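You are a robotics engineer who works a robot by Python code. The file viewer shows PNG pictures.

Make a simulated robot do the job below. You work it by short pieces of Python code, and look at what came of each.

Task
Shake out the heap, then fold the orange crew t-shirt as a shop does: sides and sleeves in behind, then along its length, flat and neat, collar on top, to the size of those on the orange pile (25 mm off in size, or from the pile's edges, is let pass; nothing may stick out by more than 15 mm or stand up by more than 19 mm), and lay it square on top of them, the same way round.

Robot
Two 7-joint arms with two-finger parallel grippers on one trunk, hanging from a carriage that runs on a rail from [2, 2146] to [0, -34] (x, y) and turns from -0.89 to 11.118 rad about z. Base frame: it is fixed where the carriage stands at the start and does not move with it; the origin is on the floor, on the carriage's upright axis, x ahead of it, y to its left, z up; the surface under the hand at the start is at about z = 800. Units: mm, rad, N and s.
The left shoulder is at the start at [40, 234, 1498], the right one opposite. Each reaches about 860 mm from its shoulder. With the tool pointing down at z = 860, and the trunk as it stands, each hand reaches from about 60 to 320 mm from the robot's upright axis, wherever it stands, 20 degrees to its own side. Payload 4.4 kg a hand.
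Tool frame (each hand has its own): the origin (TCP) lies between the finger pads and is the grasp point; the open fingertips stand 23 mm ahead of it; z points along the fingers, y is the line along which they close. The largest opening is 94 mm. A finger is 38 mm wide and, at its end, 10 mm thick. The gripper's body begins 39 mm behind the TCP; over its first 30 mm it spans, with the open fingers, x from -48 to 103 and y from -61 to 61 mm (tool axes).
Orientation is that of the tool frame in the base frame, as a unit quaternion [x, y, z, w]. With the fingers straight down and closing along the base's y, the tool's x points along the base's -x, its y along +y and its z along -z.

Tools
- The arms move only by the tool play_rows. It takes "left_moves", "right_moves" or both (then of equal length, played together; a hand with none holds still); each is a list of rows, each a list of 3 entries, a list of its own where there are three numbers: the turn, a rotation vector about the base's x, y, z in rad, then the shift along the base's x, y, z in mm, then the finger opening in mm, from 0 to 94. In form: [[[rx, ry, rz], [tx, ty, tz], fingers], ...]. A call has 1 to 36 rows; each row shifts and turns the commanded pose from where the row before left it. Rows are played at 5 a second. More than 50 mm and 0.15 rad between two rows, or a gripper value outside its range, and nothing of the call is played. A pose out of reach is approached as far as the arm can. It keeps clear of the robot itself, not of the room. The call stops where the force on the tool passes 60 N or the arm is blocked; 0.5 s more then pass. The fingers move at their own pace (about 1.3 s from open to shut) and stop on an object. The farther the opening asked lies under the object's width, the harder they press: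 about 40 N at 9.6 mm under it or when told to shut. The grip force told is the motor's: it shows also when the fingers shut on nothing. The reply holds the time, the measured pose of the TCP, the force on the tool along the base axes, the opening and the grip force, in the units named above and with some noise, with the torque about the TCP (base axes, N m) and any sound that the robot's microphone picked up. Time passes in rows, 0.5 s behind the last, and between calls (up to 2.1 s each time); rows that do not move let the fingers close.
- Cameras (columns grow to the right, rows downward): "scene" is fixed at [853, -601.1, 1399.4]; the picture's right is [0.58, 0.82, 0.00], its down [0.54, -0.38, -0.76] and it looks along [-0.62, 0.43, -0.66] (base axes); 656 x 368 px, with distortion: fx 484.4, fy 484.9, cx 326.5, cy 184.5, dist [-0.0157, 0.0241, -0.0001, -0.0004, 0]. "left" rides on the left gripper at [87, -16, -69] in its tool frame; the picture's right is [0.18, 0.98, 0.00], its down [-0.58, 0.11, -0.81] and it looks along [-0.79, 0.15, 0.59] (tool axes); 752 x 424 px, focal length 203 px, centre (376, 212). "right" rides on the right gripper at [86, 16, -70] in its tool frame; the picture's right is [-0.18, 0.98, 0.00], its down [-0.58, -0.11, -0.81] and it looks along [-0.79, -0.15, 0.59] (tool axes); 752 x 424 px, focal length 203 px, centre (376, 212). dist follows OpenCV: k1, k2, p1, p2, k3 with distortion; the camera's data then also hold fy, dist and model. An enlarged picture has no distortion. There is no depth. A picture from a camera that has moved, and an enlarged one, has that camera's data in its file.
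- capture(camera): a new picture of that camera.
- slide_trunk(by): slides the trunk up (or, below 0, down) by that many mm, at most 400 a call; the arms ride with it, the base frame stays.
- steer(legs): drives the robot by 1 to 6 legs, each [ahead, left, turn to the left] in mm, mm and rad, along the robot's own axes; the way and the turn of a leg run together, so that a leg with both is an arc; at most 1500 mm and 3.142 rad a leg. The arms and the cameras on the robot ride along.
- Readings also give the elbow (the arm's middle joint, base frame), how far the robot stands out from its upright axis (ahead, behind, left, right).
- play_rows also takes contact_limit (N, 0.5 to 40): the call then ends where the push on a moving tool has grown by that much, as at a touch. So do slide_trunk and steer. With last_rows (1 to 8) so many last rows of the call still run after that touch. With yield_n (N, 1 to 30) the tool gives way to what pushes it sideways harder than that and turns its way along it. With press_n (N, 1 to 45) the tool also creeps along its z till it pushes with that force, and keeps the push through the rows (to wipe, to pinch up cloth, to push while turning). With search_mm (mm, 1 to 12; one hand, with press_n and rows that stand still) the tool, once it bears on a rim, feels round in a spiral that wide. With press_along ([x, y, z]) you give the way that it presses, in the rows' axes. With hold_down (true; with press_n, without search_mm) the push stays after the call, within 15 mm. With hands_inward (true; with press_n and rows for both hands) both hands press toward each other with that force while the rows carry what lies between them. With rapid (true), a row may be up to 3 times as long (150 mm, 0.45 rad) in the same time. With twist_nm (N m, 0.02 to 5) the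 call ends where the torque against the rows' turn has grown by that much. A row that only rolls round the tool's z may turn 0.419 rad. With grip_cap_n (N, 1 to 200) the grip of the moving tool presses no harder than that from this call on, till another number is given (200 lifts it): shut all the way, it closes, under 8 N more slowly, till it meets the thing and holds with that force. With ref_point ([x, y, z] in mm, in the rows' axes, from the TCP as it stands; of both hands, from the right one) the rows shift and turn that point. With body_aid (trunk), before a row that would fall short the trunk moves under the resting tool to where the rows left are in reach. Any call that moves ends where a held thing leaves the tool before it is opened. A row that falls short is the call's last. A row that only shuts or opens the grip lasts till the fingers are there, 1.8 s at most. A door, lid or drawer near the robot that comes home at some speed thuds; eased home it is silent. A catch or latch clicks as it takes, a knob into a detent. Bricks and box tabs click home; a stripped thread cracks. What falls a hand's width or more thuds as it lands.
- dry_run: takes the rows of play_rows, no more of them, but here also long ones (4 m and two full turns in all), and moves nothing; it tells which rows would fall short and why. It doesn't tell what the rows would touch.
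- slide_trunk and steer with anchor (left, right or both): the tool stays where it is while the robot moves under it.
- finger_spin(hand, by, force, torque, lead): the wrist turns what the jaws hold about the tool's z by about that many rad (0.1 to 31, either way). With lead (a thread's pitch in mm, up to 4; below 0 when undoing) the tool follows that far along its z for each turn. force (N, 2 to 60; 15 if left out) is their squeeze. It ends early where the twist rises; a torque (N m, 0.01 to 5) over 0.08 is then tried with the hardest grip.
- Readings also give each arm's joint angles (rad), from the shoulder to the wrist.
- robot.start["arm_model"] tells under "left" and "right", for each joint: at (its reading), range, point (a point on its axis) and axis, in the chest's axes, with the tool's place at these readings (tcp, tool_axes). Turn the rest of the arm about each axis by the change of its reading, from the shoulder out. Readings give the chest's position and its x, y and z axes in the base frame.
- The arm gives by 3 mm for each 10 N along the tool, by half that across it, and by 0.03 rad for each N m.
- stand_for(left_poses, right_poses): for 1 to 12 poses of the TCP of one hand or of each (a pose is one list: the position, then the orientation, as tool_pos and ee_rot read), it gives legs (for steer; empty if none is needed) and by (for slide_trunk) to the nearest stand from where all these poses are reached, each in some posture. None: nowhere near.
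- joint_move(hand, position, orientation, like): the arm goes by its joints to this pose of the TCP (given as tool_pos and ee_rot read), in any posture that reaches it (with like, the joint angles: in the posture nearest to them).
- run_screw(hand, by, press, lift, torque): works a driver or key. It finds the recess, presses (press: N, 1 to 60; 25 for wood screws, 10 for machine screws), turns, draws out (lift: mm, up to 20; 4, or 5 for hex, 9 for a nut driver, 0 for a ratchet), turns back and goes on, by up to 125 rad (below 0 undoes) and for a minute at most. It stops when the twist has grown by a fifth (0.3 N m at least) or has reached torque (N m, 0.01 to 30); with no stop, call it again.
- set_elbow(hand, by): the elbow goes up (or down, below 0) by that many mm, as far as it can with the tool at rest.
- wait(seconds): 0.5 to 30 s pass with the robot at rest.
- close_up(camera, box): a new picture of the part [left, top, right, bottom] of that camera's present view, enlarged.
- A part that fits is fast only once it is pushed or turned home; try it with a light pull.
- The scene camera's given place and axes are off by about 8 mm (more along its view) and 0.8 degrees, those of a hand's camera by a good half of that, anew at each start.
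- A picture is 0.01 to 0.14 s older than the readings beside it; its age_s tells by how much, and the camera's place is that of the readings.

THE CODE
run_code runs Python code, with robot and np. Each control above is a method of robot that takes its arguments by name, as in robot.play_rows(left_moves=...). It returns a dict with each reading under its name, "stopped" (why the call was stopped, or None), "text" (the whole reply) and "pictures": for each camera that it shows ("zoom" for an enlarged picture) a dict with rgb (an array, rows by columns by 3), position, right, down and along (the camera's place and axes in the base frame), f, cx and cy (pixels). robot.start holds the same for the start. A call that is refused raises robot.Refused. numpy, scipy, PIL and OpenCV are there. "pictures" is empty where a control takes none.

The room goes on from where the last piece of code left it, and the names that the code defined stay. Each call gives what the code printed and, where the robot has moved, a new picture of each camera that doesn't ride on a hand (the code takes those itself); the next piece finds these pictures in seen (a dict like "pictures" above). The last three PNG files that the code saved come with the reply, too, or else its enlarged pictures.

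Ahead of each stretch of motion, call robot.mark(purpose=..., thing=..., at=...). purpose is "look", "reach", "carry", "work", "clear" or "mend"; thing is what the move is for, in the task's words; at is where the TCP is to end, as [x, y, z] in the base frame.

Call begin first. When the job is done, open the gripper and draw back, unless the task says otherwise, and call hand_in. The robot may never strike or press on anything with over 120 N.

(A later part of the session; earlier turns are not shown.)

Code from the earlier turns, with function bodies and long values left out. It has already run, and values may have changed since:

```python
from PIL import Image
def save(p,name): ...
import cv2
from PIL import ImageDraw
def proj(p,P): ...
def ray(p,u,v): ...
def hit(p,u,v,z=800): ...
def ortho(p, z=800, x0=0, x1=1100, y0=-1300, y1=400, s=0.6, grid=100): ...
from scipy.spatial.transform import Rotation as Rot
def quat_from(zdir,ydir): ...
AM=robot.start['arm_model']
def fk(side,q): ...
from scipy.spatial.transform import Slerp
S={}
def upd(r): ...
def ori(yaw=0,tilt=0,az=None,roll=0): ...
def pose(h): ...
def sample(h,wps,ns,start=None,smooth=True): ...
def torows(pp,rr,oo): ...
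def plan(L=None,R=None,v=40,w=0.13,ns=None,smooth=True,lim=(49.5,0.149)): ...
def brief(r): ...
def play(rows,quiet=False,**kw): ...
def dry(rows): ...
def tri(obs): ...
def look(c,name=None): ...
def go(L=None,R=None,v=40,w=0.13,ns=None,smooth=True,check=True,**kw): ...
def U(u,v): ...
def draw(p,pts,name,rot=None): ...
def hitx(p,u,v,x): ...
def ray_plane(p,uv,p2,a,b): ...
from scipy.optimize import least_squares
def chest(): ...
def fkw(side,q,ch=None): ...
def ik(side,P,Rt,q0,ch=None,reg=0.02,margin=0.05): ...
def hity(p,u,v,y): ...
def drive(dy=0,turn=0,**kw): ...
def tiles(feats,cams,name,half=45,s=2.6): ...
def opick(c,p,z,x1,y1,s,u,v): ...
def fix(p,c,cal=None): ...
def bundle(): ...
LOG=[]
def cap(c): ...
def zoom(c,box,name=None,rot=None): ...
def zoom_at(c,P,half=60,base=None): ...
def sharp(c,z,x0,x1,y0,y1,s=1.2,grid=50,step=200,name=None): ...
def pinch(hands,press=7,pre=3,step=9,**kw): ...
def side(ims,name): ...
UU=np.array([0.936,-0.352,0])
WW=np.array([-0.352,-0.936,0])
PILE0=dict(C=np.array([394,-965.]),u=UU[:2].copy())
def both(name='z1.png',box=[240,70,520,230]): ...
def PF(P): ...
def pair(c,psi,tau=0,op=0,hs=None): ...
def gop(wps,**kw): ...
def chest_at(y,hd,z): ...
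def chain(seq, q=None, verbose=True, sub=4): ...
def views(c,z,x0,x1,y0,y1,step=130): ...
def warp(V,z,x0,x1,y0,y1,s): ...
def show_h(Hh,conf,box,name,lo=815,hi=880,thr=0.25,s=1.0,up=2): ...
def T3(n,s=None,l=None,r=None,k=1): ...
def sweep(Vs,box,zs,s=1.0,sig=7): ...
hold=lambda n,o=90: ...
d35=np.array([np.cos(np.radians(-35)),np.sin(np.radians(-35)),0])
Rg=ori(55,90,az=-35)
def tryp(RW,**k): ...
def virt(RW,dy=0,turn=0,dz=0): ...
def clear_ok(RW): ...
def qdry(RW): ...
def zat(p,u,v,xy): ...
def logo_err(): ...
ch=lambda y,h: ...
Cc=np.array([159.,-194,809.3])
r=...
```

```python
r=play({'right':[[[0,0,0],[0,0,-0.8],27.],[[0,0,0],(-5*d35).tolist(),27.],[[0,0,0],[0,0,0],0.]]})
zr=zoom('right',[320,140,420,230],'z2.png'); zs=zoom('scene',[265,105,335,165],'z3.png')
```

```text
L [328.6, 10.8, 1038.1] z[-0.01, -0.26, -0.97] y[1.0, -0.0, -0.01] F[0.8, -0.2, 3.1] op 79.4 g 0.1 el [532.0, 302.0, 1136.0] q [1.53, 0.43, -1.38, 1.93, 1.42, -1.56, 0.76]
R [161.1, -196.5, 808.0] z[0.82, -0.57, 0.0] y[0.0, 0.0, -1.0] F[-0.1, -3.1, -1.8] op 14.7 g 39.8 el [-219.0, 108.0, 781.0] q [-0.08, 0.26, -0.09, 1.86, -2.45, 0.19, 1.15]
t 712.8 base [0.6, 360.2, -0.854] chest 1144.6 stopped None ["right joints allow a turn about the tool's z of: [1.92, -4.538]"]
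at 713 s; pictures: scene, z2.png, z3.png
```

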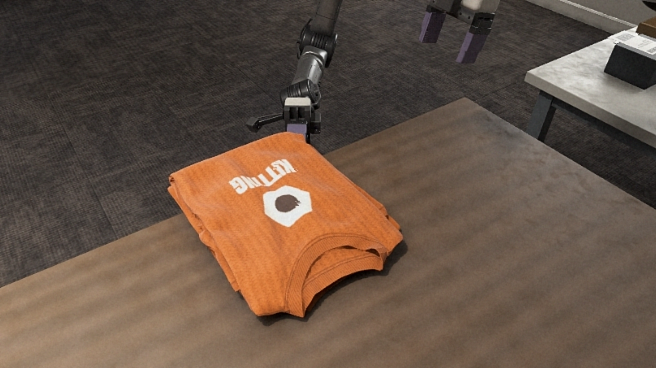

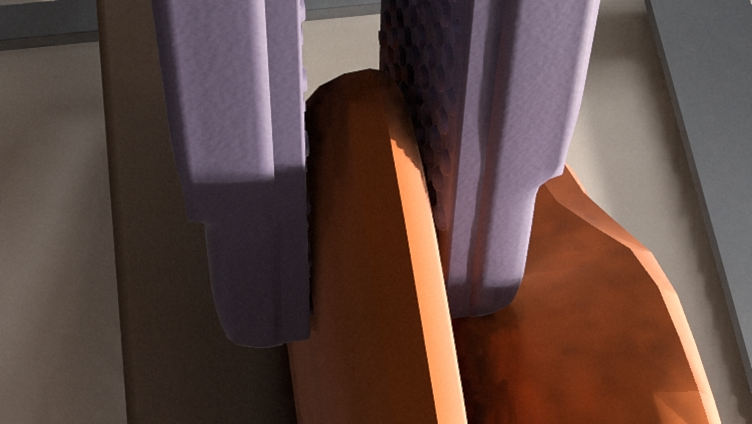

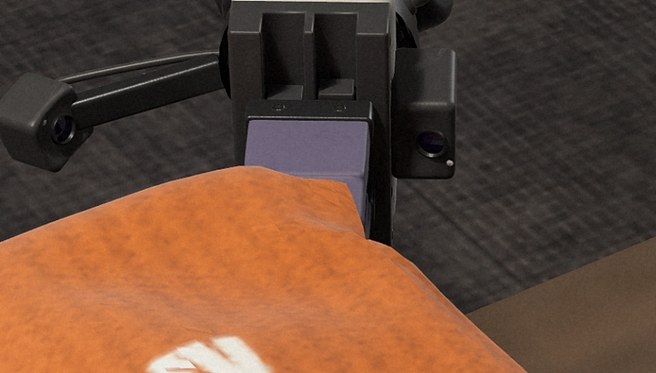

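```python
zs0=zoom('scene',[150,90,430,345],'z0.png')
robot.mark(purpose='carry',thing='orange crew t-shirt on the top shirt of the pile',at=[372,-936,880])
G=pose('right')[0]
r=go(R=[(G+[0,0,10],ori(55,92,az=-35),0),(G+[0,0,42],ori(55,94,az=-35,roll=-1),0)],v=[5,9])
za=zoom('scene',[150,90,430,345]); r=upd(robot.wait(seconds=1.0)); zb=zoom('scene',[150,90,430,345],'z1.png')
def flow(za,zb,pts=None):
    a=cv2.cvtColor(za['rgb'],cv2.COLOR_RGB2GRAY);b_=cv2.cvtColor(zb['rgb'],cv2.COLOR_RGB2GRAY)
    if pts is None: pts=cv2.goodFeaturesToTrack(a,14,0.05,25)
    n_,st,_=cv2.calcOpticalFlowPyrLK(a,b_,pts,None,winSize=(15,15),maxLevel=2)
    print([(p.ravel().astype(int).tolist(),np.round((q-p).ravel().astype(float),1).tolist()) for p,q in zip(pts,n_)])
flow(za,zb); brief(r)
zoom('right',[300,120,440,260],'z2.png')
```

```text
dry 6 rows: every row is in reach
L [328.5, 10.7, 1038.1] z[-0.01, -0.26, -0.97] y[1.0, -0.0, -0.01] F[0.2, -1.2, 3.8] op 79.4 g 0.0 el [532.0, 302.0, 1136.0] q [1.53, 0.43, -1.38, 1.93, 1.42, -1.56, 0.76]
R [160.7, -196.5, 850.0] z[0.82, -0.57, 0.06] y[0.04, -0.05, -1.0] F[-0.3, -1.1, -4.0] op 14.7 g 40.1 el [-209.0, 113.0, 778.0] q [-0.07, 0.23, -0.05, 1.94, -2.46, 0.24, 1.12]
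t 714.5 base [0.6, 360.1, -0.854] chest 1144.7 stopped None ["right joints allow a turn about the tool's z of: [1.745, -4.538]"]
[([244, 247], [0.2, 0.5]), ([143, 103], [0.2, 0.4]), ([333, 131], [0.0, 0.4]), ([280, 31], [0.1, 0.1]), ([341, 289], [0.2, 0.5]), ([321, 31], [0.1, 0.3]), ([189, 164], [0.1, 0.4]), ([298, 74], [0.1, 0.4]), ([242, 107], [0.2, 0.4]), ([327, 85], [-0.1, 0.3]), ([277, 92], [0.2, 0.4]), ([351, 25], [0.2, 0.3]), ([462, 206], [0.1, 0.3]), ([471, 150], [0.1, 0.3])]
L [328.6, 11.0, 1038.0] z[-0.01, -0.26, -0.97] y[1.0, -0.0, -0.01] F[0.2, -1.1, 3.7] op 79.4 g 0.0 el [532.0, 302.0, 1136.0] q [1.53, 0.43, -1.38, 1.93, 1.42, -1.56, 0.76]
R [160.6, -196.2, 849.5] z[0.82, -0.57, 0.06] y[0.04, -0.05, -1.0] F[0.1, -0.9, -4.2] op 14.7 g 39.7 el [-209.0, 113.0, 778.0] q [-0.07, 0.23, -0.05, 1.94, -2.46, 0.24, 1.12]
t 715.6 base [0.6, 360.2, -0.854] chest 1144.7 stopped None []
at 716 s; pictures: scene, z0.png, z1.png, z2.png
```

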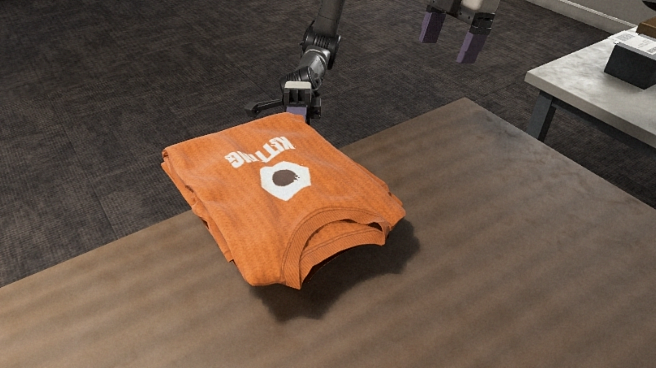

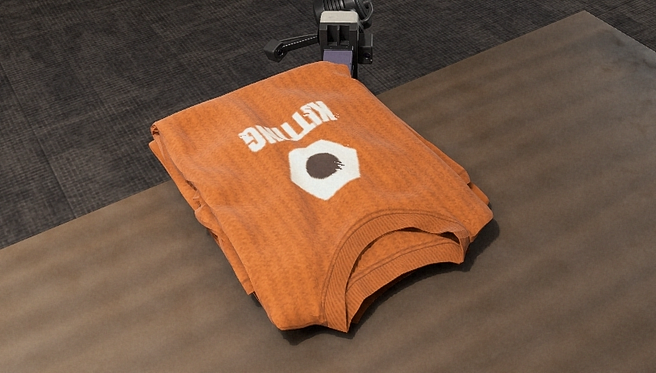

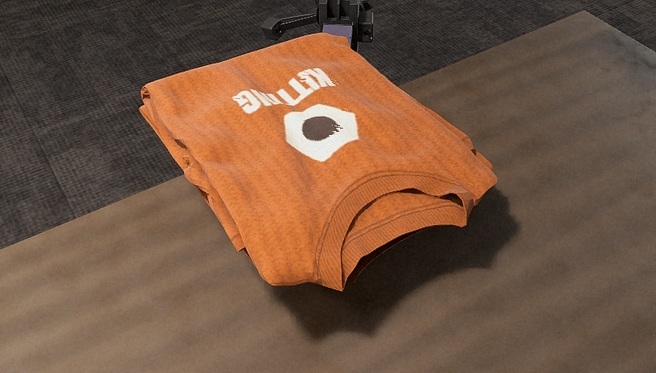

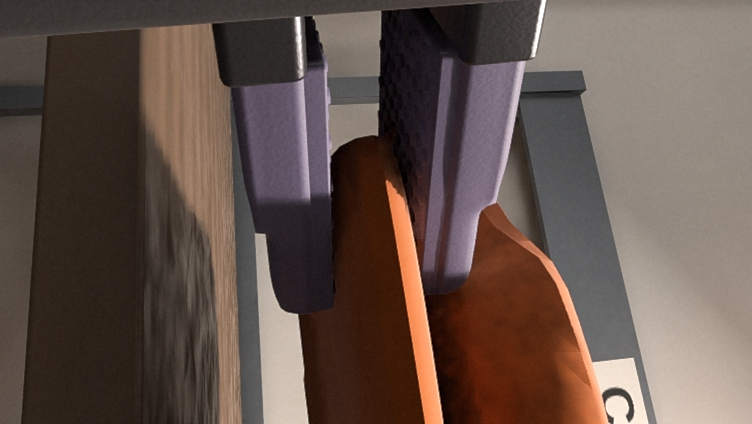

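```python
A=[];B_=[]
for n,uv0,uv1,z in[('slab R corner',(148,146),(139,111),812),('R tip shirt',(346,332),(342,291),830),('L tip shirt',(463,265),(466,227),830),('K',(324,101),(320,68),850),('G',(239,136),(233,98),843),('logo',(327,200),(322,162),838),('hem R',(248,295),(239,251),826),('hem L',(489,199),(492,165),832)]:
    P0=hit(zs0,*uv0,z); P1=zat(zb,*uv1,P0[:2]); print(n,P0.round(),P1,(P1-P0).round(1))
    A.append([1,P0[0]-161,P0[1]+196.5]);B_.append(P1[2]-P0[2])
c=np.linalg.lstsq(np.array(A),np.array(B_),rcond=None)[0]; print('plane',c, 'along',np.degrees(c[1:]@d35[:2]),'toward tool x',np.degrees(c[1:]@[-0.574,-0.819]))
# slab frame on the table before the lift
print('slab corners',hit(zs0,148,146,812).round())
print(PILE0,UU,WW)
zl=zoom('left',[330,205,450,275],'z1.png')
```

```text
slab R corner [ 169. -468.  812.] [ 169.3 -467.5  866.3] [ 0.1  0.7 54.3]
R tip shirt [ 533. -415.  830.] [ 532.  -416.5  891.5] [-1.1 -1.8 61.5]
L tip shirt [ 533. -277.  830.] [ 531.6 -278.9  886. ] [-1.5 -1.5 56. ]
K [ 254. -269.  850.] [ 252.6 -271.7  899.5] [-1.3 -2.2 49.5]
G [ 248. -381.  843.] [ 247.7 -381.2  899.2] [ 0.   0.2 56.2]
logo [ 389. -347.  838.] [ 387.2 -349.6  894. ] [-1.3 -2.5 56. ]
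hem R [ 444. -469.  826.] [ 443.5 -469.9  891.5] [-0.2 -0.7 65.5]
hem L [ 480. -198.  832.] [ 478.2 -199.4  882.3] [-1.9 -1.7 50.3]
plane [43.06  0.02 -0.05] along 2.767389858837096 toward tool x 1.5069342078214787
slab corners [ 169. -468.  812.]
{'C': array([ 394., -965.]), 'u': array([ 0.94, -0.35])} [ 0.94 -0.35  0.  ] [-0.35 -0.94  0.  ]
at 716 s; pictures: z1.png
```

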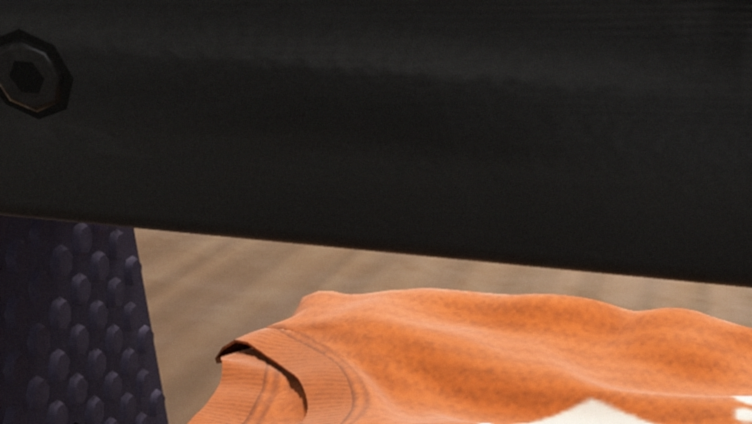

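```python
robot.mark(purpose='carry',thing='orange crew t-shirt on the top shirt of the pile',at=[382,-950,866])
r=go(R=[((163,-205,892),ori(55,91.5,az=-35),0)],v=12)
r=drive(dy=-392)
zb=look('scene'); zl=look('left')
```

```text
dry 4 rows: every row is in reach
L [328.5, 10.8, 1038.1] z[-0.01, -0.26, -0.97] y[1.0, -0.0, -0.01] F[0.0, -0.8, 4.4] op 79.4 g 0.0 el [532.0, 302.0, 1136.0] q [1.53, 0.43, -1.38, 1.93, 1.42, -1.56, 0.76]
R [163.3, -205.0, 891.4] z[0.82, -0.57, 0.03] y[0.02, -0.02, -1.0] F[-1.4, -1.9, -4.6] op 14.7 g 40.1 el [-177.0, 114.0, 775.0] q [-0.01, 0.16, 0.04, 2.03, -2.51, 0.45, 1.16]
t 716.8 base [0.6, 360.1, -0.854] chest 1144.6 stopped None ["right joints allow a turn about the tool's z of: [1.222, -4.538]"]
L [328.0, -378.5, 1038.2] z[-0.01, -0.26, -0.97] y[1.0, -0.01, -0.0] F[2.0, -1.8, 2.6] op 79.4 g 0.1 el [532.0, -87.0, 1136.1] q [1.53, 0.43, -1.38, 1.93, 1.42, -1.56, 0.76]
R [162.1, -593.7, 892.1] z[0.82, -0.58, 0.03] y[0.03, -0.02, -1.0] F[-0.3, -1.6, -3.1] op 14.7 g 39.8 el [-177.0, -273.0, 774.0] q [-0.02, 0.16, 0.04, 2.03, -2.51, 0.46, 1.16]
t 719.7 base [1.6, -32.3, -0.852] chest 1144.7 stopped None []
at 720 s; pictures: scene, scene.png, left.png
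```

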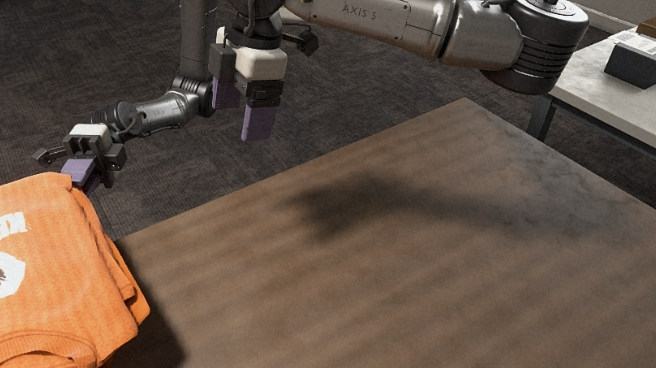

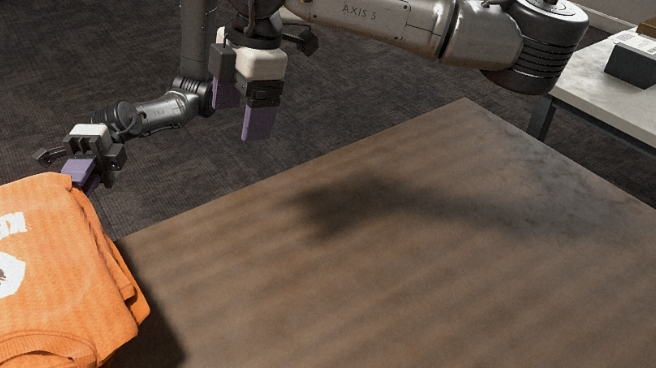

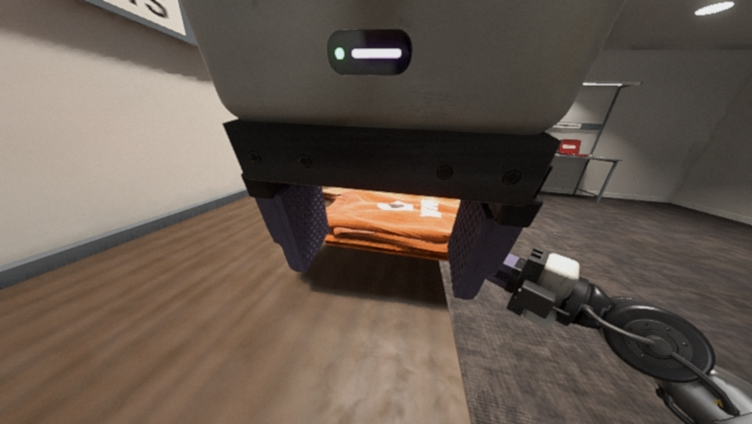

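```python
robot.mark(purpose='look',thing='orange pile',at=[470,-470,1290])
r=go(L=[((470,-470,1290),ori(-90,48,az=-90),60)],v=42)
zl=look('left')
sharp('left',838.5,330,780,-1400,-900,s=1.6,step=170,name='z1.png')
```

```text
dry 8 rows: every row is in reach
L [471.2, -468.5, 1290.2] z[0.0, -0.74, -0.67] y[1.0, -0.0, 0.0] F[-0.6, 0.1, 3.1] op 59.5 g 0.1 el [527.0, -81.0, 1220.0] q [1.75, 0.42, -1.09, 1.4, 1.41, -1.34, 0.27]
R [162.2, -593.4, 891.1] z[0.82, -0.58, 0.03] y[0.03, -0.02, -1.0] F[-0.9, -2.1, -3.2] op 14.7 g 40.2 el [-176.9, -274.0, 774.0] q [-0.02, 0.16, 0.04, 2.03, -2.51, 0.45, 1.16]
t 722.4 base [1.6, -32.6, -0.85] chest 1144.4 stopped None ["left joints allow a turn about the tool's z of: [3.142, -2.793]"]
at 722 s; pictures: scene, left.png, z1.png
```

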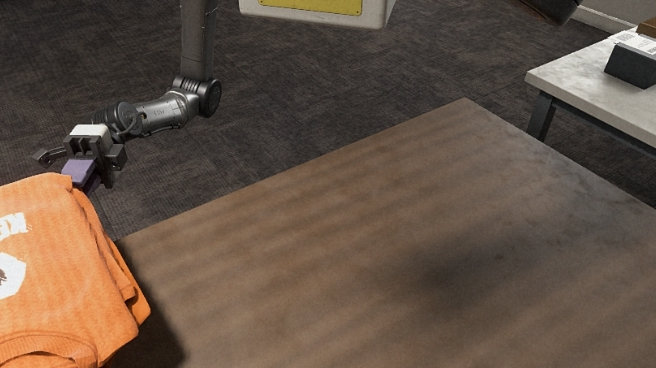

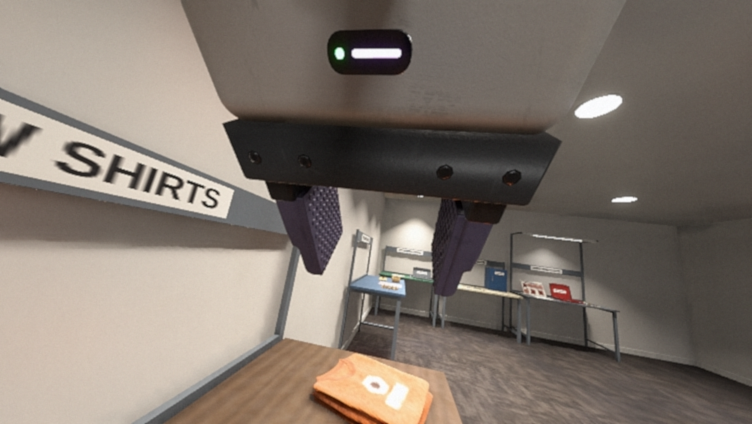

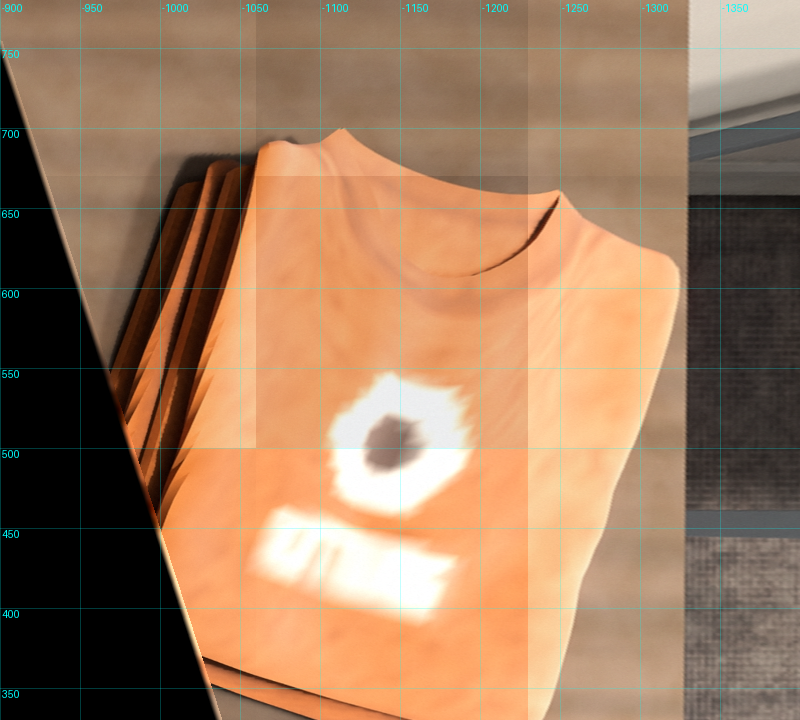

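```python
r=go(L=[((470,-470,1290),ori(-90,30,az=-90),60)],w=0.14)
zl=look('left')
im=sharp('left',838.5,250,750,-1400,-900,s=1.6,step=170,grid=0); d=ImageDraw.Draw(im)
def outl(C,u,col,d,x1,y1,s):
    w=np.array([u[1],-u[0]]); pts=[(0,0),(314,0),(343,52),(359,67),(359,207),(343,222),(314,274),(0,274),(0,0)]
    d.line([(((y1-(C+a*u+b*w)[1])*s),((x1-(C+a*u+b*w)[0])*s)) for a,b in pts],fill=col)
outl(PILE0['C'],UU[:2],(0,255,255),d,750,-900,1.6); im.save('z1.png')
```

```text
dry 3 rows: every row is in reach
L [469.3, -470.4, 1289.7] z[-0.01, -0.5, -0.86] y[1.0, -0.0, -0.01] F[1.8, -1.4, 2.6] op 59.5 g 0.1 el [496.0, -114.0, 1255.0] q [1.84, 0.3, -1.14, 1.16, 1.52, -1.62, 0.18]
R [162.1, -593.9, 891.2] z[0.82, -0.58, 0.03] y[0.03, -0.02, -1.0] F[-0.7, -1.9, -3.5] op 14.7 g 40.2 el [-176.9, -274.0, 774.0] q [-0.02, 0.16, 0.04, 2.03, -2.51, 0.45, 1.16]
t 723.4 base [1.6, -32.6, -0.85] chest 1144.3 stopped None ["left joints allow a turn about the tool's z of: [3.142, -2.793]"]
at 723 s; pictures: scene, left.png, z1.png
```

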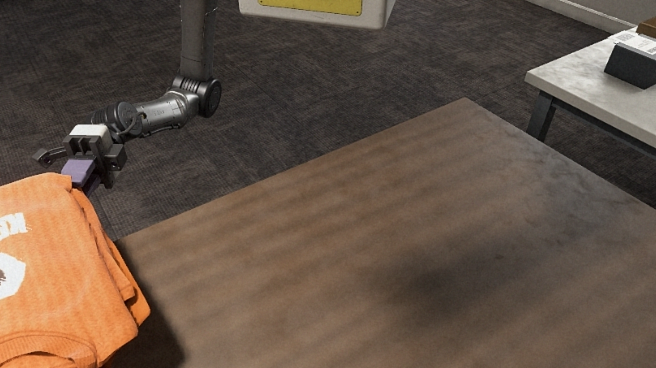

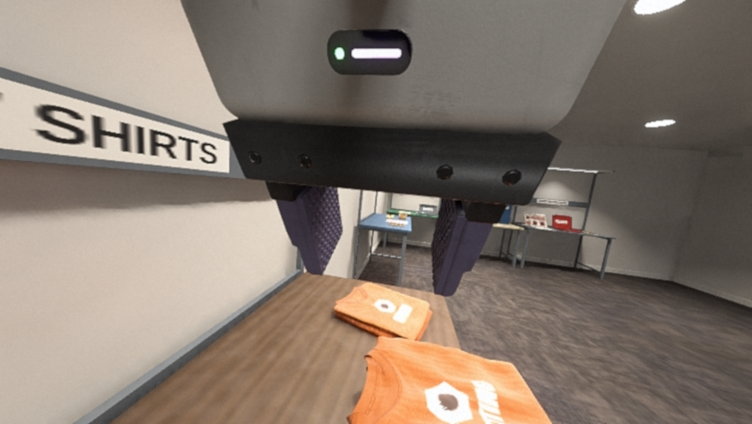

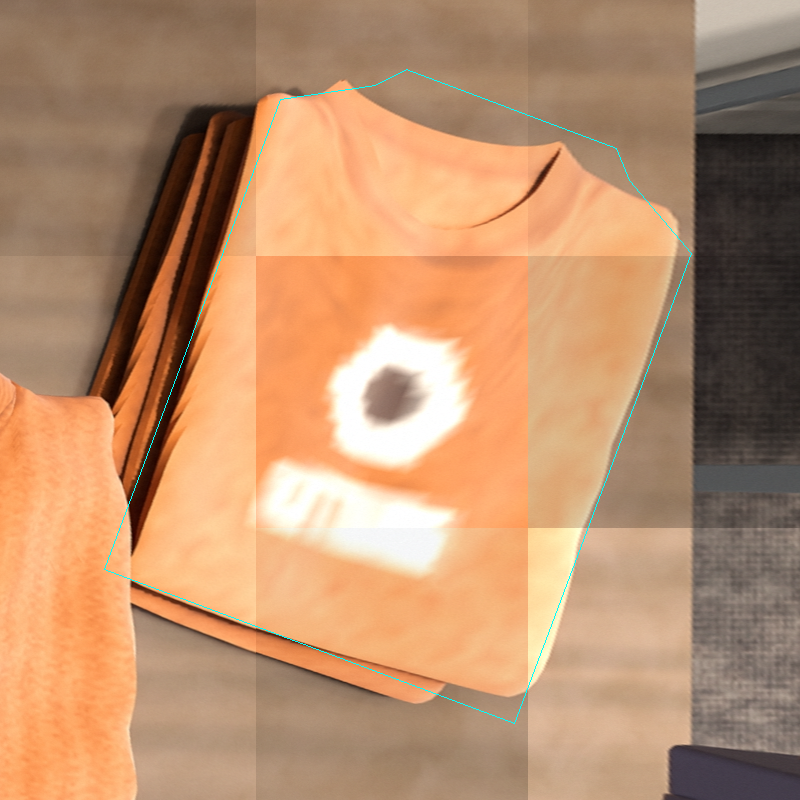

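```python
robot.mark(purpose='carry',thing='orange crew t-shirt on the top shirt of the pile',at=[382,-952,868])
r=go(R=[((262,-725,895),ori(44,91.5,az=-46),0)],v=16,w=0.04)
q=np.array(S['right_joint angles']); p,R_=pose('right')
for hd in np.linspace(-0.85,0,6):
    q,e1,e2=ik('right',p,R_,q,ch=chest_at(-32,hd,1144),margin=0.1); print(round(hd,2),q.round(2),round(e1),fkw('right',q,chest_at(-32,hd,1144))[2][3].round())
look('left')
```

```text
dry 11 rows: every row is in reach
L [469.5, -469.6, 1290.4] z[-0.0, -0.5, -0.86] y[1.0, 0.0, -0.0] F[-0.5, 0.1, 2.9] op 59.5 g 0.1 el [496.0, -111.0, 1259.0] q [1.85, 0.31, -1.17, 1.16, 1.54, -1.6, 0.18]
R [262.6, -724.3, 894.3] z[0.7, -0.72, 0.03] y[0.02, -0.02, -1.0] F[0.4, -2.1, -2.3] op 14.7 g 39.7 el [-16.0, -337.0, 815.0] q [0.42, -0.07, 0.18, 1.5, -2.59, 0.38, 0.92]
t 726.4 base [1.6, -32.6, -0.85] chest 1145.0 stopped None ["right joints allow a turn about the tool's z of: [0.698, -4.363]"]
-0.85 [ 0.41 -0.08  0.19  1.51 -2.59  0.38  0.92] 0 [ -15. -336.  814.]
-0.68 [ 0.32 -0.01  0.35  1.65 -2.6   0.44  0.96] 0 [  -7. -336.  798.]
-0.51 [ 0.22  0.05  0.53  1.78 -2.59  0.47  1.  ] 0 [  -2. -338.  786.]
-0.34 [ 0.11  0.1   0.72  1.87 -2.55  0.49  1.05] 0 [  -1. -340.  778.]
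-0.17 [-0.03  0.13  0.91  1.94 -2.49  0.48  1.09] 0 [  -3. -343.  775.]
0.0 [-0.17  0.13  1.12  1.97 -2.41  0.46  1.13] 0 [  -8. -344.  780.]
at 727 s; pictures: scene, left.png
```

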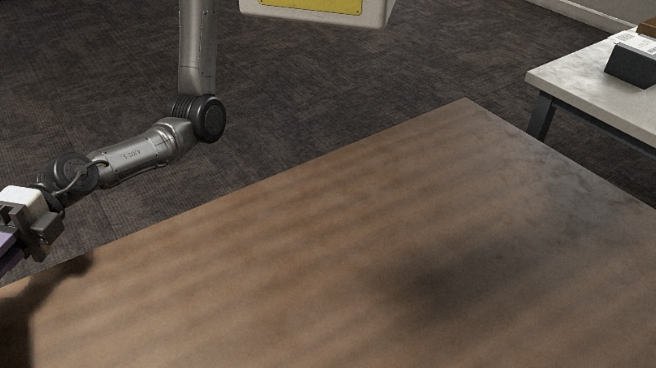

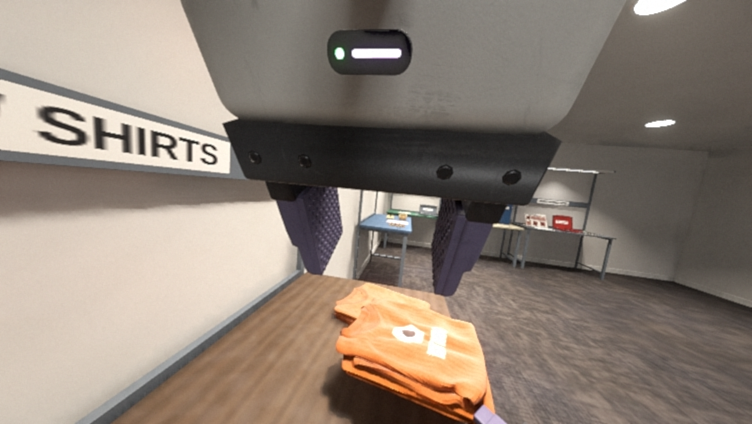

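```python
def swivel(p,R_,q,ch,sgn,n=14,step=10):
    rg=np.array(AM['right']['range']); out=[]
    for i in range(n):
        _,_,pts=fkw('right',q,ch); sh,el,wr=pts[1],pts[3],pts[5]; ax=(wr-sh)/np.linalg.norm(wr-sh)
        for k in range(5):
            el=sh+Rot.from_rotvec(ax*np.radians(sgn*step/5)).apply(el-sh); q0=q.copy()
            def f(x):
                a,b,c=fkw('right',x,ch); return np.concatenate([(a-p)/100,(b*R_.inv()).as_rotvec()*2,(c[3]-el)/100,1e-3*(x-q0)])
            q=least_squares(f,q0).x
        out.append((q.copy(),fkw('right',q,ch)[2][3]))
    return out
p,R_=pose('right'); q=np.array(S['right_joint angles'])
def along(q,seq):
    for P,Rr,ch in seq: q,e1,e2=ik('right',P,Rr,q,ch=ch,margin=0.08)
    return q,e1
qa,_=along(q,[(p,R_,chest_at(-32,h,1144)) for h in np.linspace(-0.85,-0.02,8)])
PL=np.array([383.,-955,860]); RL=ori(34.5,80,az=-55.5)
qb,e=along(qa,[(p+(PL-p)*s,Slerp([0,1],Rot.concatenate([R_,RL]))(s),chest_at(-32,-0.02,1144-100*s)) for s in np.linspace(0,1,8)])
print('landing, elbow kept',qb.round(2),e,fkw('right',qb,chest_at(-32,-0.02,1044))[2][3].round())
for name,P,Rr,qq,ch in[('now',p,R_,q,chest_at(-32,-0.85,1144)),('turned',p,R_,qa,chest_at(-32,-0.02,1144)),('landing',PL,RL,qb,chest_at(-32,-0.02,1044))]:
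    for sgn in(1,-1):
        print(name,sgn)
        for x,el in swivel(P,Rr,qq,ch,sgn,n=7,step=20): print('   ',x.round(2),el.round())
```

```text
landing, elbow kept [ 0.49  0.69  1.    1.08 -2.78  0.55  1.14] 0.5652954401049398 [ 171. -530.  812.]
now 1
    [ 0.49 -0.28  0.47  1.5  -2.42  0.54  0.46] [  47. -303.  836.]
    [ 0.63 -0.46  0.79  1.5  -2.39  0.71  0.14] [ 106. -285.  878.]
    [ 0.84 -0.59  1.17  1.5  -2.45  0.88 -0.13] [ 155. -285.  934.]
    [ 1.11 -0.63  1.59  1.51 -2.54  1.03 -0.38] [ 186. -303.  999.]
    [ 1.37 -0.58  2.01  1.51 -2.67  1.16 -0.63] [ 197. -337. 1065.]
    [ 1.58 -0.45  2.38  1.51 -2.82  1.26 -0.87] [ 187. -382. 1123.]
    [ 1.71 -0.27  2.7   1.51 -2.99  1.32 -1.13] [ 156. -434. 1166.]
now -1
    [ 0.4   0.15 -0.09  1.5  -3.05  0.3   1.66] [ -74. -383.  816.]
    [ 0.46  0.37 -0.37  1.5  -3.59  0.35  2.47] [-122. -435.  839.]
    [ 0.58  0.56 -0.7   1.5  -3.83  0.49  3.  ] [-154. -487.  883.]
    [ 0.79  0.7  -1.09  1.5  -3.89  0.66  3.36] [-164. -532.  941.]
    [ 1.08  0.75 -1.55  1.51 -3.86  0.83  3.64] [-153. -566. 1006.]
    [ 1.37  0.7  -2.02  1.51 -3.77  0.99  3.89] [-121. -584. 1071.]
    [ 1.59  0.57 -2.42  1.51 -3.65  1.12  4.13] [ -73. -584. 1128.]
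turned 1
    [ 0.1   0.03  1.29  1.97 -2.26  0.68  0.73] [  80. -311.  774.]
    [ 0.37 -0.01  1.51  1.97 -2.24  0.93  0.47] [ 171. -296.  795.]
    [ 0.64 -0.    1.73  1.97 -2.29  1.16  0.24] [ 253. -302.  840.]
    [ 0.9   0.07  1.94  1.97 -2.39  1.39  0.02] [ 318. -328.  904.]
    [ 1.14  0.19  2.13  1.97 -2.53  1.58 -0.22] [ 356. -371.  979.]
    [ 1.37  0.35  2.29  1.97 -2.72  1.73 -0.49] [ 364. -426. 1056.]
    [ 1.58  0.55  2.41  1.97 -2.95  1.82 -0.79] [ 340. -485. 1125.]
turned -1
    [-0.39  0.28  0.92  1.97 -2.96  0.32  1.88] [ -83. -393.  810.]
    [-0.61  0.46  0.78  1.97 -3.67  0.37  2.8 ] [-135. -450.  864.]
    [-0.82  0.67  0.67  1.97 -3.98  0.57  3.33] [-159. -510.  933.]
    [-1.05  0.88  0.61  1.97 -4.05  0.81  3.64] [-151. -564. 1010.]
    [-1.34  1.11  0.64  1.97 -4.03  1.05  3.87] [-113. -607. 1085.]
    [-1.88  1.31  0.93  1.97 -3.95  1.28  4.1 ] [ -48. -633. 1149.]
    [-3.08  1.36  1.88  1.97 -3.82  1.49  4.32] [  34. -640. 1194.]
landing 1
    [ 0.67  0.62  1.19  1.08 -2.82  0.61  0.83] [ 219. -511.  826.]
    [ 0.87  0.57  1.39  1.08 -2.87  0.67  0.53] [ 262. -500.  855.]
    [ 1.06  0.56  1.59  1.08 -2.94  0.71  0.23] [ 294. -497.  897.]
    [ 1.26  0.58  1.79  1.08 -3.02  0.75 -0.05] [ 312. -502.  947.]
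    [ 1.45  0.63  1.99  1.08 -3.1   0.76 -0.33] [ 313. -516.  998.]
    [ 1.64  0.71  2.18  1.08 -3.2   0.76 -0.61] [ 297. -536. 1044.]
    [ 1.82  0.82  2.36  1.08 -3.28  0.74 -0.88] [ 267. -560. 1081.]
landing -1
    [ 0.31  0.8   0.81  1.08 -2.84  0.49  1.53] [ 124. -553.  816.]
    [ 0.14  0.92  0.64  1.08 -2.92  0.44  1.95] [  83. -578.  838.]
    [-0.02  1.07  0.46  1.08 -3.05  0.41  2.41] [  53. -602.  874.]
    [-0.17  1.22  0.29  1.08 -3.21  0.4   2.9 ] [  37. -622.  921.]
    [-0.3   1.39  0.11  1.08 -3.35  0.43  3.37] [  38. -636.  972.]
    [ 0.1   1.55 -0.6   1.08 -3.44  0.48  3.8 ] [  56. -642. 1022.]
    [ 2.4   1.42 -3.21  1.08 -3.47  0.54  4.17] [  88. -639. 1064.]
at 727 s; pictures: none, as the robot has not moved
```

```python
AZ=-55.5; dA=np.array([np.cos(np.radians(AZ)),np.sin(np.radians(AZ)),0]); CT=np.array([393.2,-970,0])
def RT(pitch,az=AZ,roll=0): return ori(90+az,90-pitch,az=az,roll=roll)
TL=CT-19*dA
seqW=[(TL+[0,0,895],RT(-1.5),0),(TL+[0,0,868],RT(3),0),(TL+[0,0,857],RT(10),40),(TL-35*dA+[0,0,860],RT(10),40),(CT-20*dA+[0,0,860],RT(14),0)]
b=S['robot x, y, heading']
for hd,cz in[(0.0,1144),(0.1,1144),(0.2,1144),(0.1,1110),(0.2,1180),(0.3,1144)]:
    qq,_=along(q,[(p,R_,chest_at(-32,h,1144)) for h in np.linspace(-0.85,hd,8)]); P0,Ra=p,R_; o=[]
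    for P1,Rb,_ in seqW:
        qq,e=along(qq,[(P0+(P1-P0)*s,Slerp([0,1],Rot.concatenate([Ra,Rb]))(s),chest_at(-32,hd,cz)) for s in np.linspace(0,1,5)[1:]]); P0,Ra=P1,Rb
        o.append(f"{qq[3:6].round(2).tolist()} e{e:.0f} el{fkw('right',qq,chest_at(-32,hd,cz))[2][3].round().astype(int).tolist()}")
    print(hd,cz,*o,sep='\n   ')
    mid=[virt([(p,R_,0)],0,h-b[2])[0] for h in np.linspace(-0.85,hd,4)[1:]]
    print('   ',qdry(mid+virt(seqW,0,hd-b[2],cz-1144)))
```

```text
0.0
   1144
   [0.89, -2.36, 0.03] e0 el[118, -543, 903]
   [0.84, -2.38, 0.07] e0 el[123, -542, 902]
   [0.85, -2.55, 0.25] e0 el[141, -533, 899]
   [1.09, -2.67, 0.37] e0 el[132, -500, 864]
   [0.89, -2.68, 0.37] e0 el[152, -529, 900]
    ('every row is in reach', 30)
0.1
   1144
   [0.92, -2.32, 0.03] e0 el[120, -542, 901]
   [0.87, -2.33, 0.08] e0 el[125, -540, 900]
   [0.89, -2.5, 0.26] e0 el[142, -532, 896]
   [1.12, -2.61, 0.38] e0 el[131, -500, 862]
   [0.92, -2.62, 0.38] e0 el[152, -529, 896]
    ('every row is in reach', 30)
0.2
   1144
   [0.93, -2.26, 0.01] e0 el[120, -543, 906]
   [0.88, -2.27, 0.05] e0 el[124, -541, 905]
   [0.9, -2.43, 0.24] e0 el[141, -533, 899]
   [1.12, -2.55, 0.36] e0 el[129, -501, 865]
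   [0.93, -2.54, 0.37] e0 el[150, -530, 897]
    ('every row is in reach', 33)
0.1
   1110
   [1.01, -2.43, 0.17] e0 el[133, -536, 863]
   [0.98, -2.46, 0.21] e0 el[138, -532, 861]
   [0.98, -2.61, 0.37] e0 el[153, -528, 861]
   [1.2, -2.68, 0.48] e0 el[141, -500, 831]
   [1.01, -2.7, 0.48] e0 el[160, -527, 863]
    ('every row is in reach', 30)
0.2
   1180
   [0.81, -2.21, -0.15] e0 el[115, -552, 954]
   [0.74, -2.21, -0.12] e0 el[121, -553, 956]
   [0.76, -2.28, 0.06] e0 el[130, -546, 948]
   [1.02, -2.48, 0.23] e0 el[116, -507, 904]
   [0.81, -2.41, 0.22] e0 el[139, -538, 940]
    ('every row is in reach', 33)
0.3
   1144
   [0.91, -2.19, -0.03] e0 el[119, -544, 918]
   [0.87, -2.19, 0.0] e0 el[123, -543, 917]
   [0.88, -2.33, 0.2] e0 el[138, -536, 909]
   [1.11, -2.49, 0.33] e0 el[124, -503, 872]
   [0.91, -2.45, 0.33] e0 el[146, -532, 906]
    ('every row is in reach', 36)
at 727 s; pictures: scene
```

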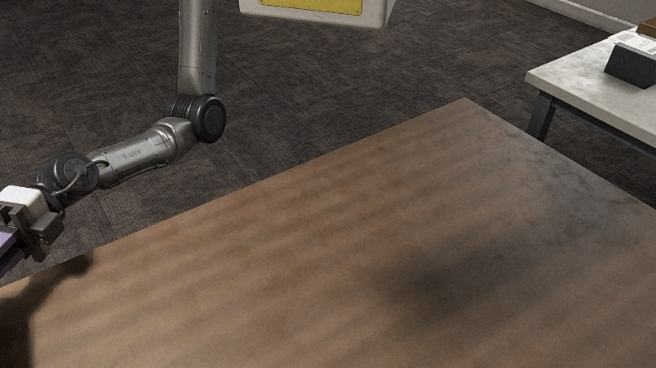

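```python
r=drive(turn=0.92,anchor='right')
look('scene'); look('right')
LW=[((455,-300,1290),ori(-90,32,az=-90),60)]
RW=[(TL+[0,0,893],RT(-1.5),0)]
rows=plan(LW,RW,v=22,w=0.07); d=dry(rows)
```

```text
L [634.0, 74.4, 1290.1] z[0.4, -0.31, -0.86] y[0.61, 0.79, -0.0] F[-0.3, -2.0, 2.8] op 59.5 g 0.0 el [366.0, 314.0, 1259.0] q [1.85, 0.31, -1.17, 1.16, 1.54, -1.6, 0.18]
R [259.1, -725.6, 893.2] z[0.69, -0.72, 0.03] y[0.02, -0.02, -1.0] F[-3.5, -2.4, -0.7] op 14.7 g 40.0 el [-13.0, -344.0, 784.0] q [-0.23, 0.13, 1.2, 1.97, -2.36, 0.43, 1.13]
t 735.2 base [1.0, -27.5, 0.06] chest 1144.8 stopped None []
dry 19 rows: every row is in reach
at 735 s; pictures: scene, scene.png, right.png
```

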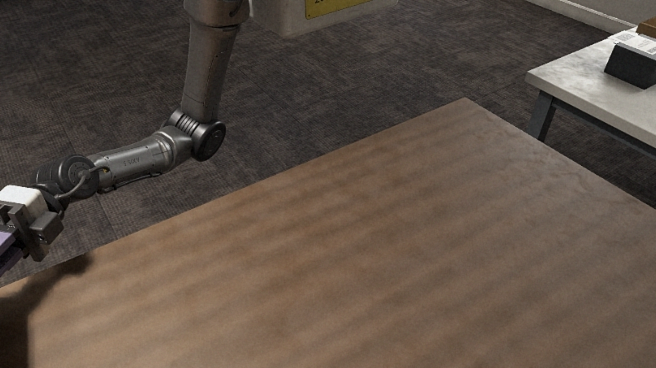

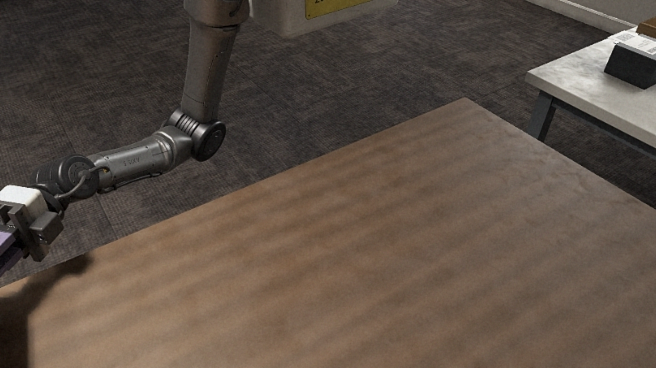

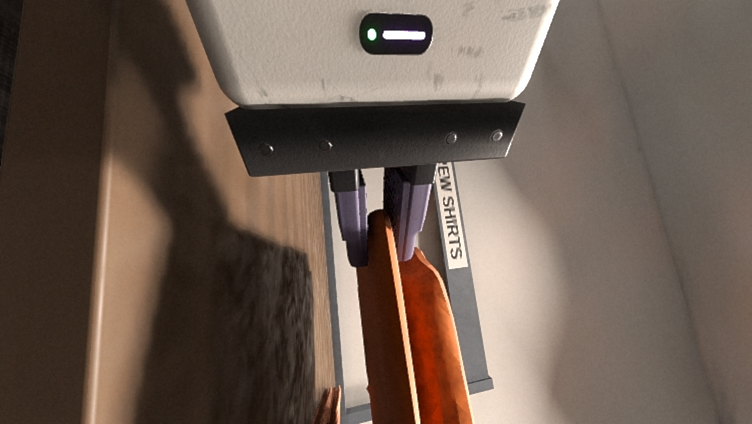

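```python
r=play(rows)
zl=look('left'); zr=look('right')
uv=proj(zl,np.array([470,-1100,870.])); zl=zoom('left',[uv[0]-70,uv[1]-40,uv[0]+70,uv[1]+40],'z1.png')
```

```text
L [455.8, -300.8, 1290.6] z[-0.0, -0.53, -0.85] y[1.0, 0.0, -0.0] F[3.1, 0.5, 1.6] op 59.5 g 0.1 el [341.0, 50.0, 1277.0] q [1.93, -0.41, -1.06, 0.83, 1.74, -1.52, -0.26]
R [381.9, -955.9, 895.3] z[0.56, -0.83, 0.03] y[0.01, -0.02, -1.0] F[-1.7, -0.9, -1.5] op 14.7 g 39.7 el [119.0, -544.0, 905.0] q [0.11, 0.8, 0.87, 0.89, -2.24, 0.02, 1.06]
t 740.4 base [1.0, -27.5, 0.06] chest 1145.1 stopped None ["left joints allow a turn about the tool's z of: [2.618, -3.316]", "right joints allow a turn about the tool's z of: [3.84, -4.712]"]
at 741 s; pictures: scene, left.png, right.png, z1.png
```

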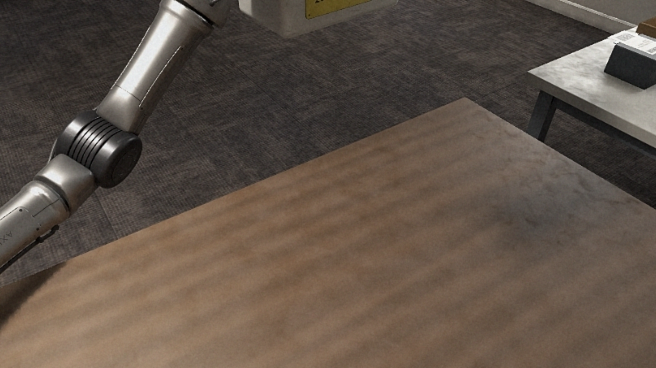

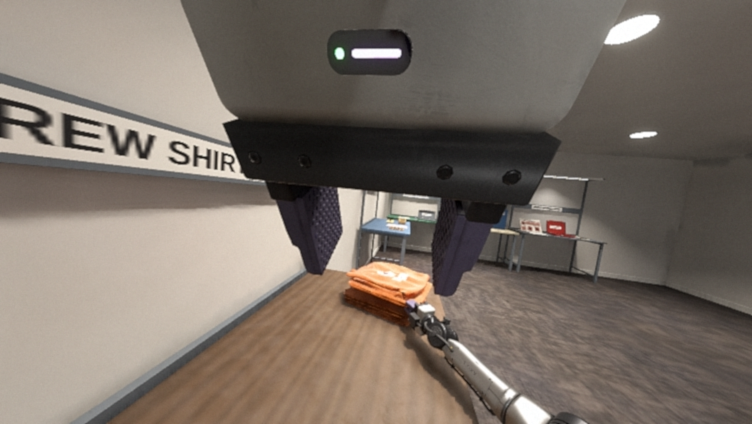

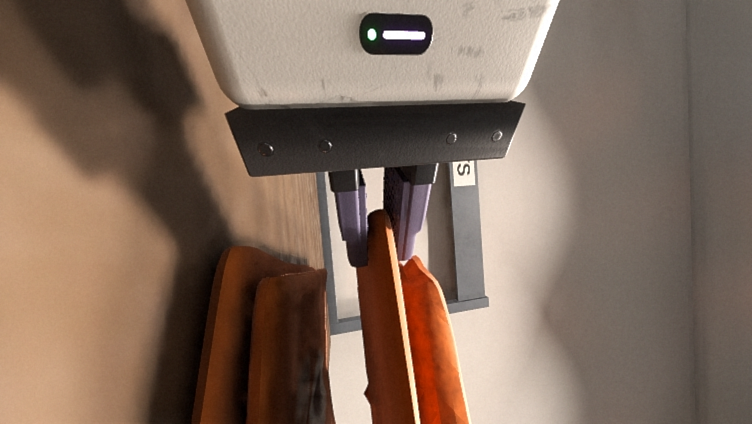

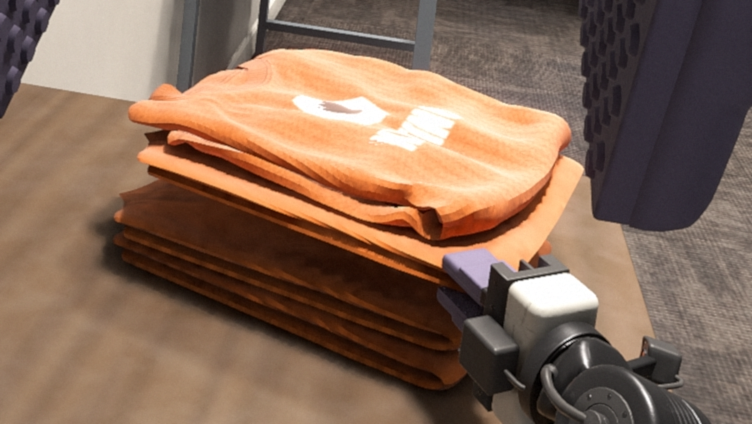

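```python
p,R_=pose('right'); zt=R_.as_matrix()[:,2]; az=np.degrees(np.arctan2(zt[1],zt[0])); ua=np.radians(az+36.2); uN=np.array([np.cos(ua),np.sin(ua)]); CN=(p-3.2*zt)[:2]
print(az,CN)
ims=[]
for z in(908,930):
    im=sharp('left',z,250,750,-1400,-900,s=1.3,step=170,grid=0); d=ImageDraw.Draw(im); outl(CN,uN,(0,255,255),d,750,-900,1.3); ims.append(im)
side(ims,'z1.png')
zr=zoom('right',[270,0,450,230],'z2.png')
zl2=zoom('left',[uv[0]-70,uv[1]-40,uv[0]+70,uv[1]+40]); flow(zl,zl2)
```

```text
-55.69231467188509 [ 380.1  -953.26]
[([164, 56], [-0.1, -0.4]), ([185, 79], [0.2, -0.2]), ([311, 157], [-0.2, -0.3]), ([183, 152], [0.1, 0.2]), ([232, 153], [-0.1, -0.1]), ([227, 37], [-0.3, -0.2]), ([260, 158], [-0.1, -0.5]), ([511, 358], [0.4, 0.1]), ([606, 289], [-0.4, -0.2]), ([322, 185], [-0.3, 0.0]), ([602, 257], [-0.3, -0.3]), ([161, 28], [0.1, 0.0]), ([476, 404], [-0.0, -0.2]), ([256, 74], [0.1, -0.3])]
at 741 s; pictures: z1.png, z2.png
```

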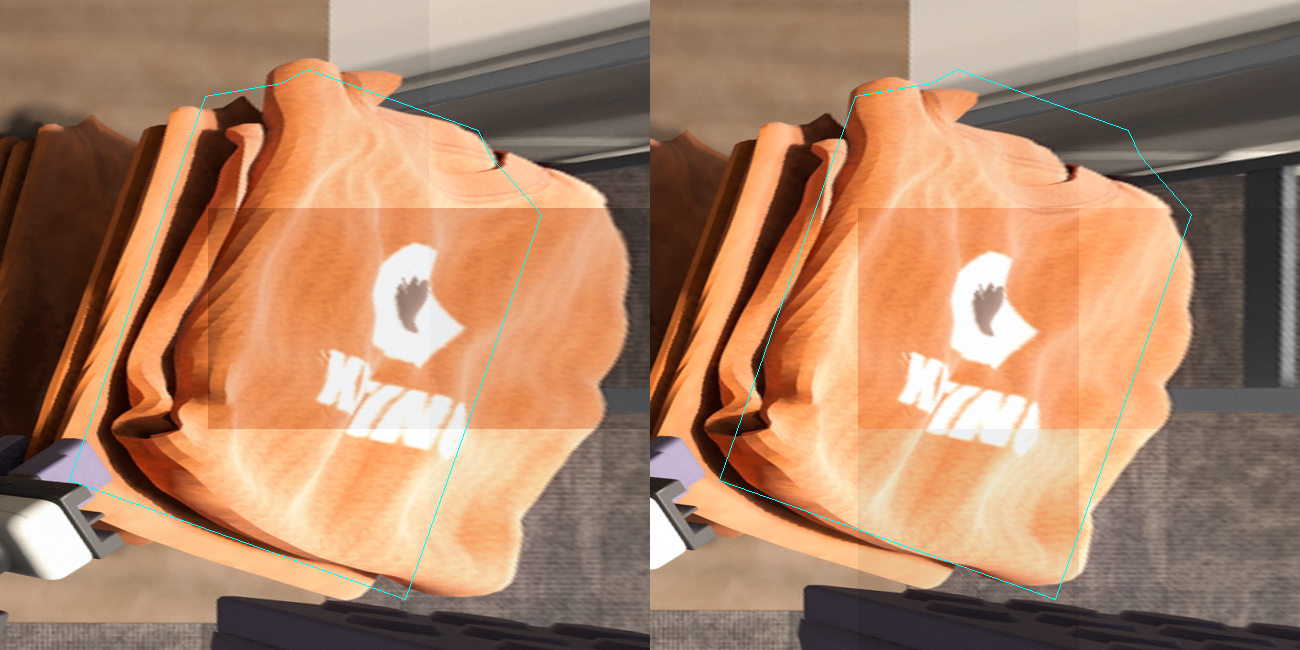

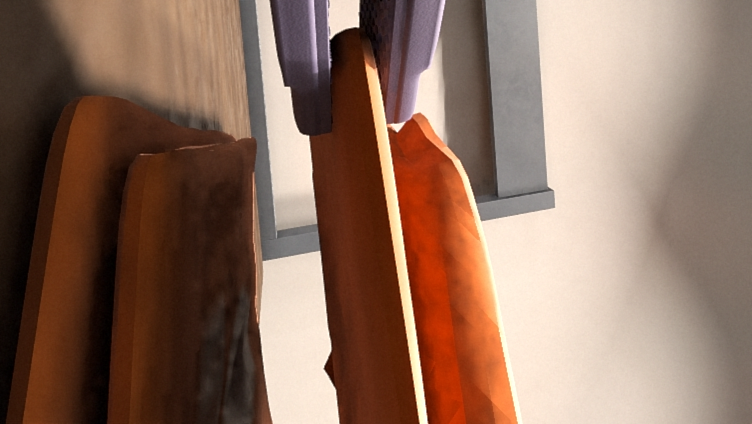

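```python
for i,p_ in list(enumerate(LOG))[-22:]: print(i,p_['cam'],np.round(p_['position']).tolist())
Ls=[p_ for p_ in LOG if p_['cam']=='left']; Rs=[p_ for p_ in LOG if p_['cam']=='right']
side([Image.fromarray(p_['rgb']).rotate(180).crop((320,180,500,424)).resize((540,732),Image.BICUBIC) for p_ in Rs[-2:]],'z1.png')
```

```text
140 right [27.0, -506.0, 816.0]
141 scene [850.0, -601.0, 1388.0]
142 scene [850.0, -601.0, 1388.0]
143 right [329.0, -608.0, 981.0]
144 scene [850.0, -601.0, 1388.0]
145 left [321.0, -92.0, 1085.0]
146 right [273.0, -582.0, 1072.0]
147 scene [850.0, -601.0, 1388.0]
148 left [320.0, 112.0, 1085.0]
149 scene [850.0, -601.0, 1388.0]
150 left [320.0, -277.0, 1084.0]
151 left [462.0, -358.0, 1274.0]
152 left [462.0, -358.0, 1274.0]
153 left [460.0, -360.0, 1308.0]
154 left [460.0, -360.0, 1308.0]
155 left [460.0, -360.0, 1308.0]
156 scene [850.0, -601.0, 1388.0]
157 right [148.0, -736.0, 874.0]
158 left [446.0, -190.0, 1306.0]
159 right [271.0, -947.0, 876.0]
160 left [446.0, -190.0, 1306.0]
161 left [446.0, -190.0, 1306.0]
at 741 s; pictures: z1.png
```

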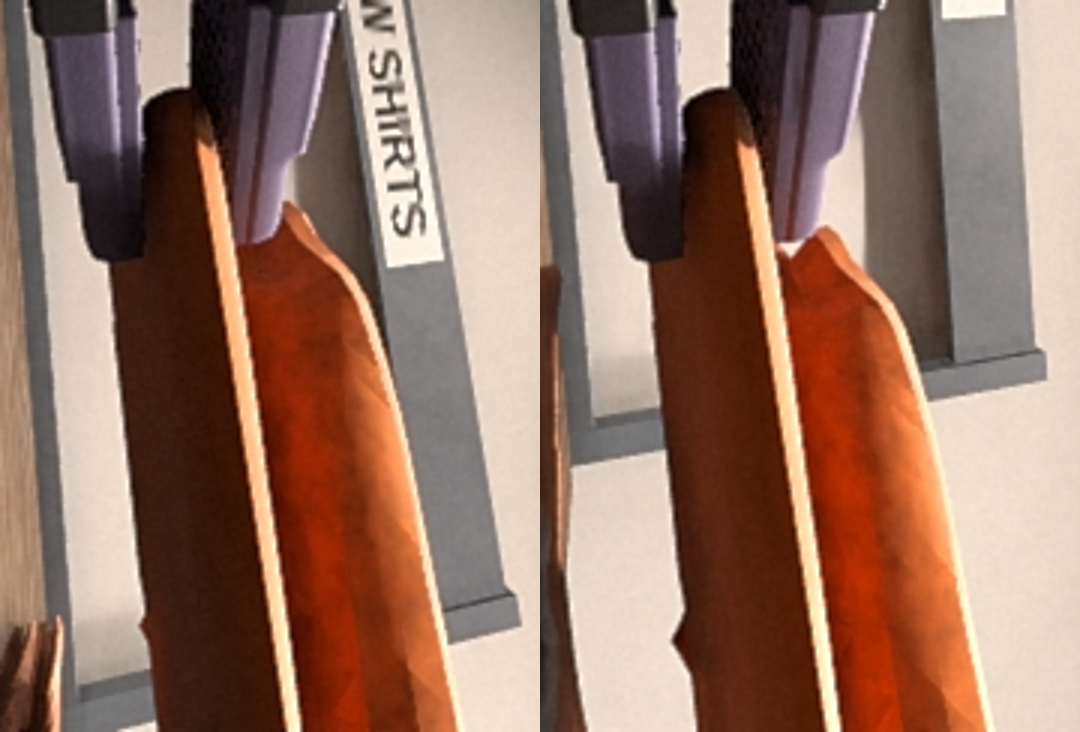

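```python
zl=zoom('left',[uv[0]-52,uv[1]-28,uv[0]+52,uv[1]+30]); Image.fromarray(zl['rgb']).rotate(180).resize((1504,848),Image.BICUBIC).save('z1.png')
zr=zoom('right',[290,110,410,220],'z2.png'); zr2=zoom('right',[250,0,450,130],'z3.png')
```

```text
at 741 s; pictures: z1.png, z2.png, z3.png
```

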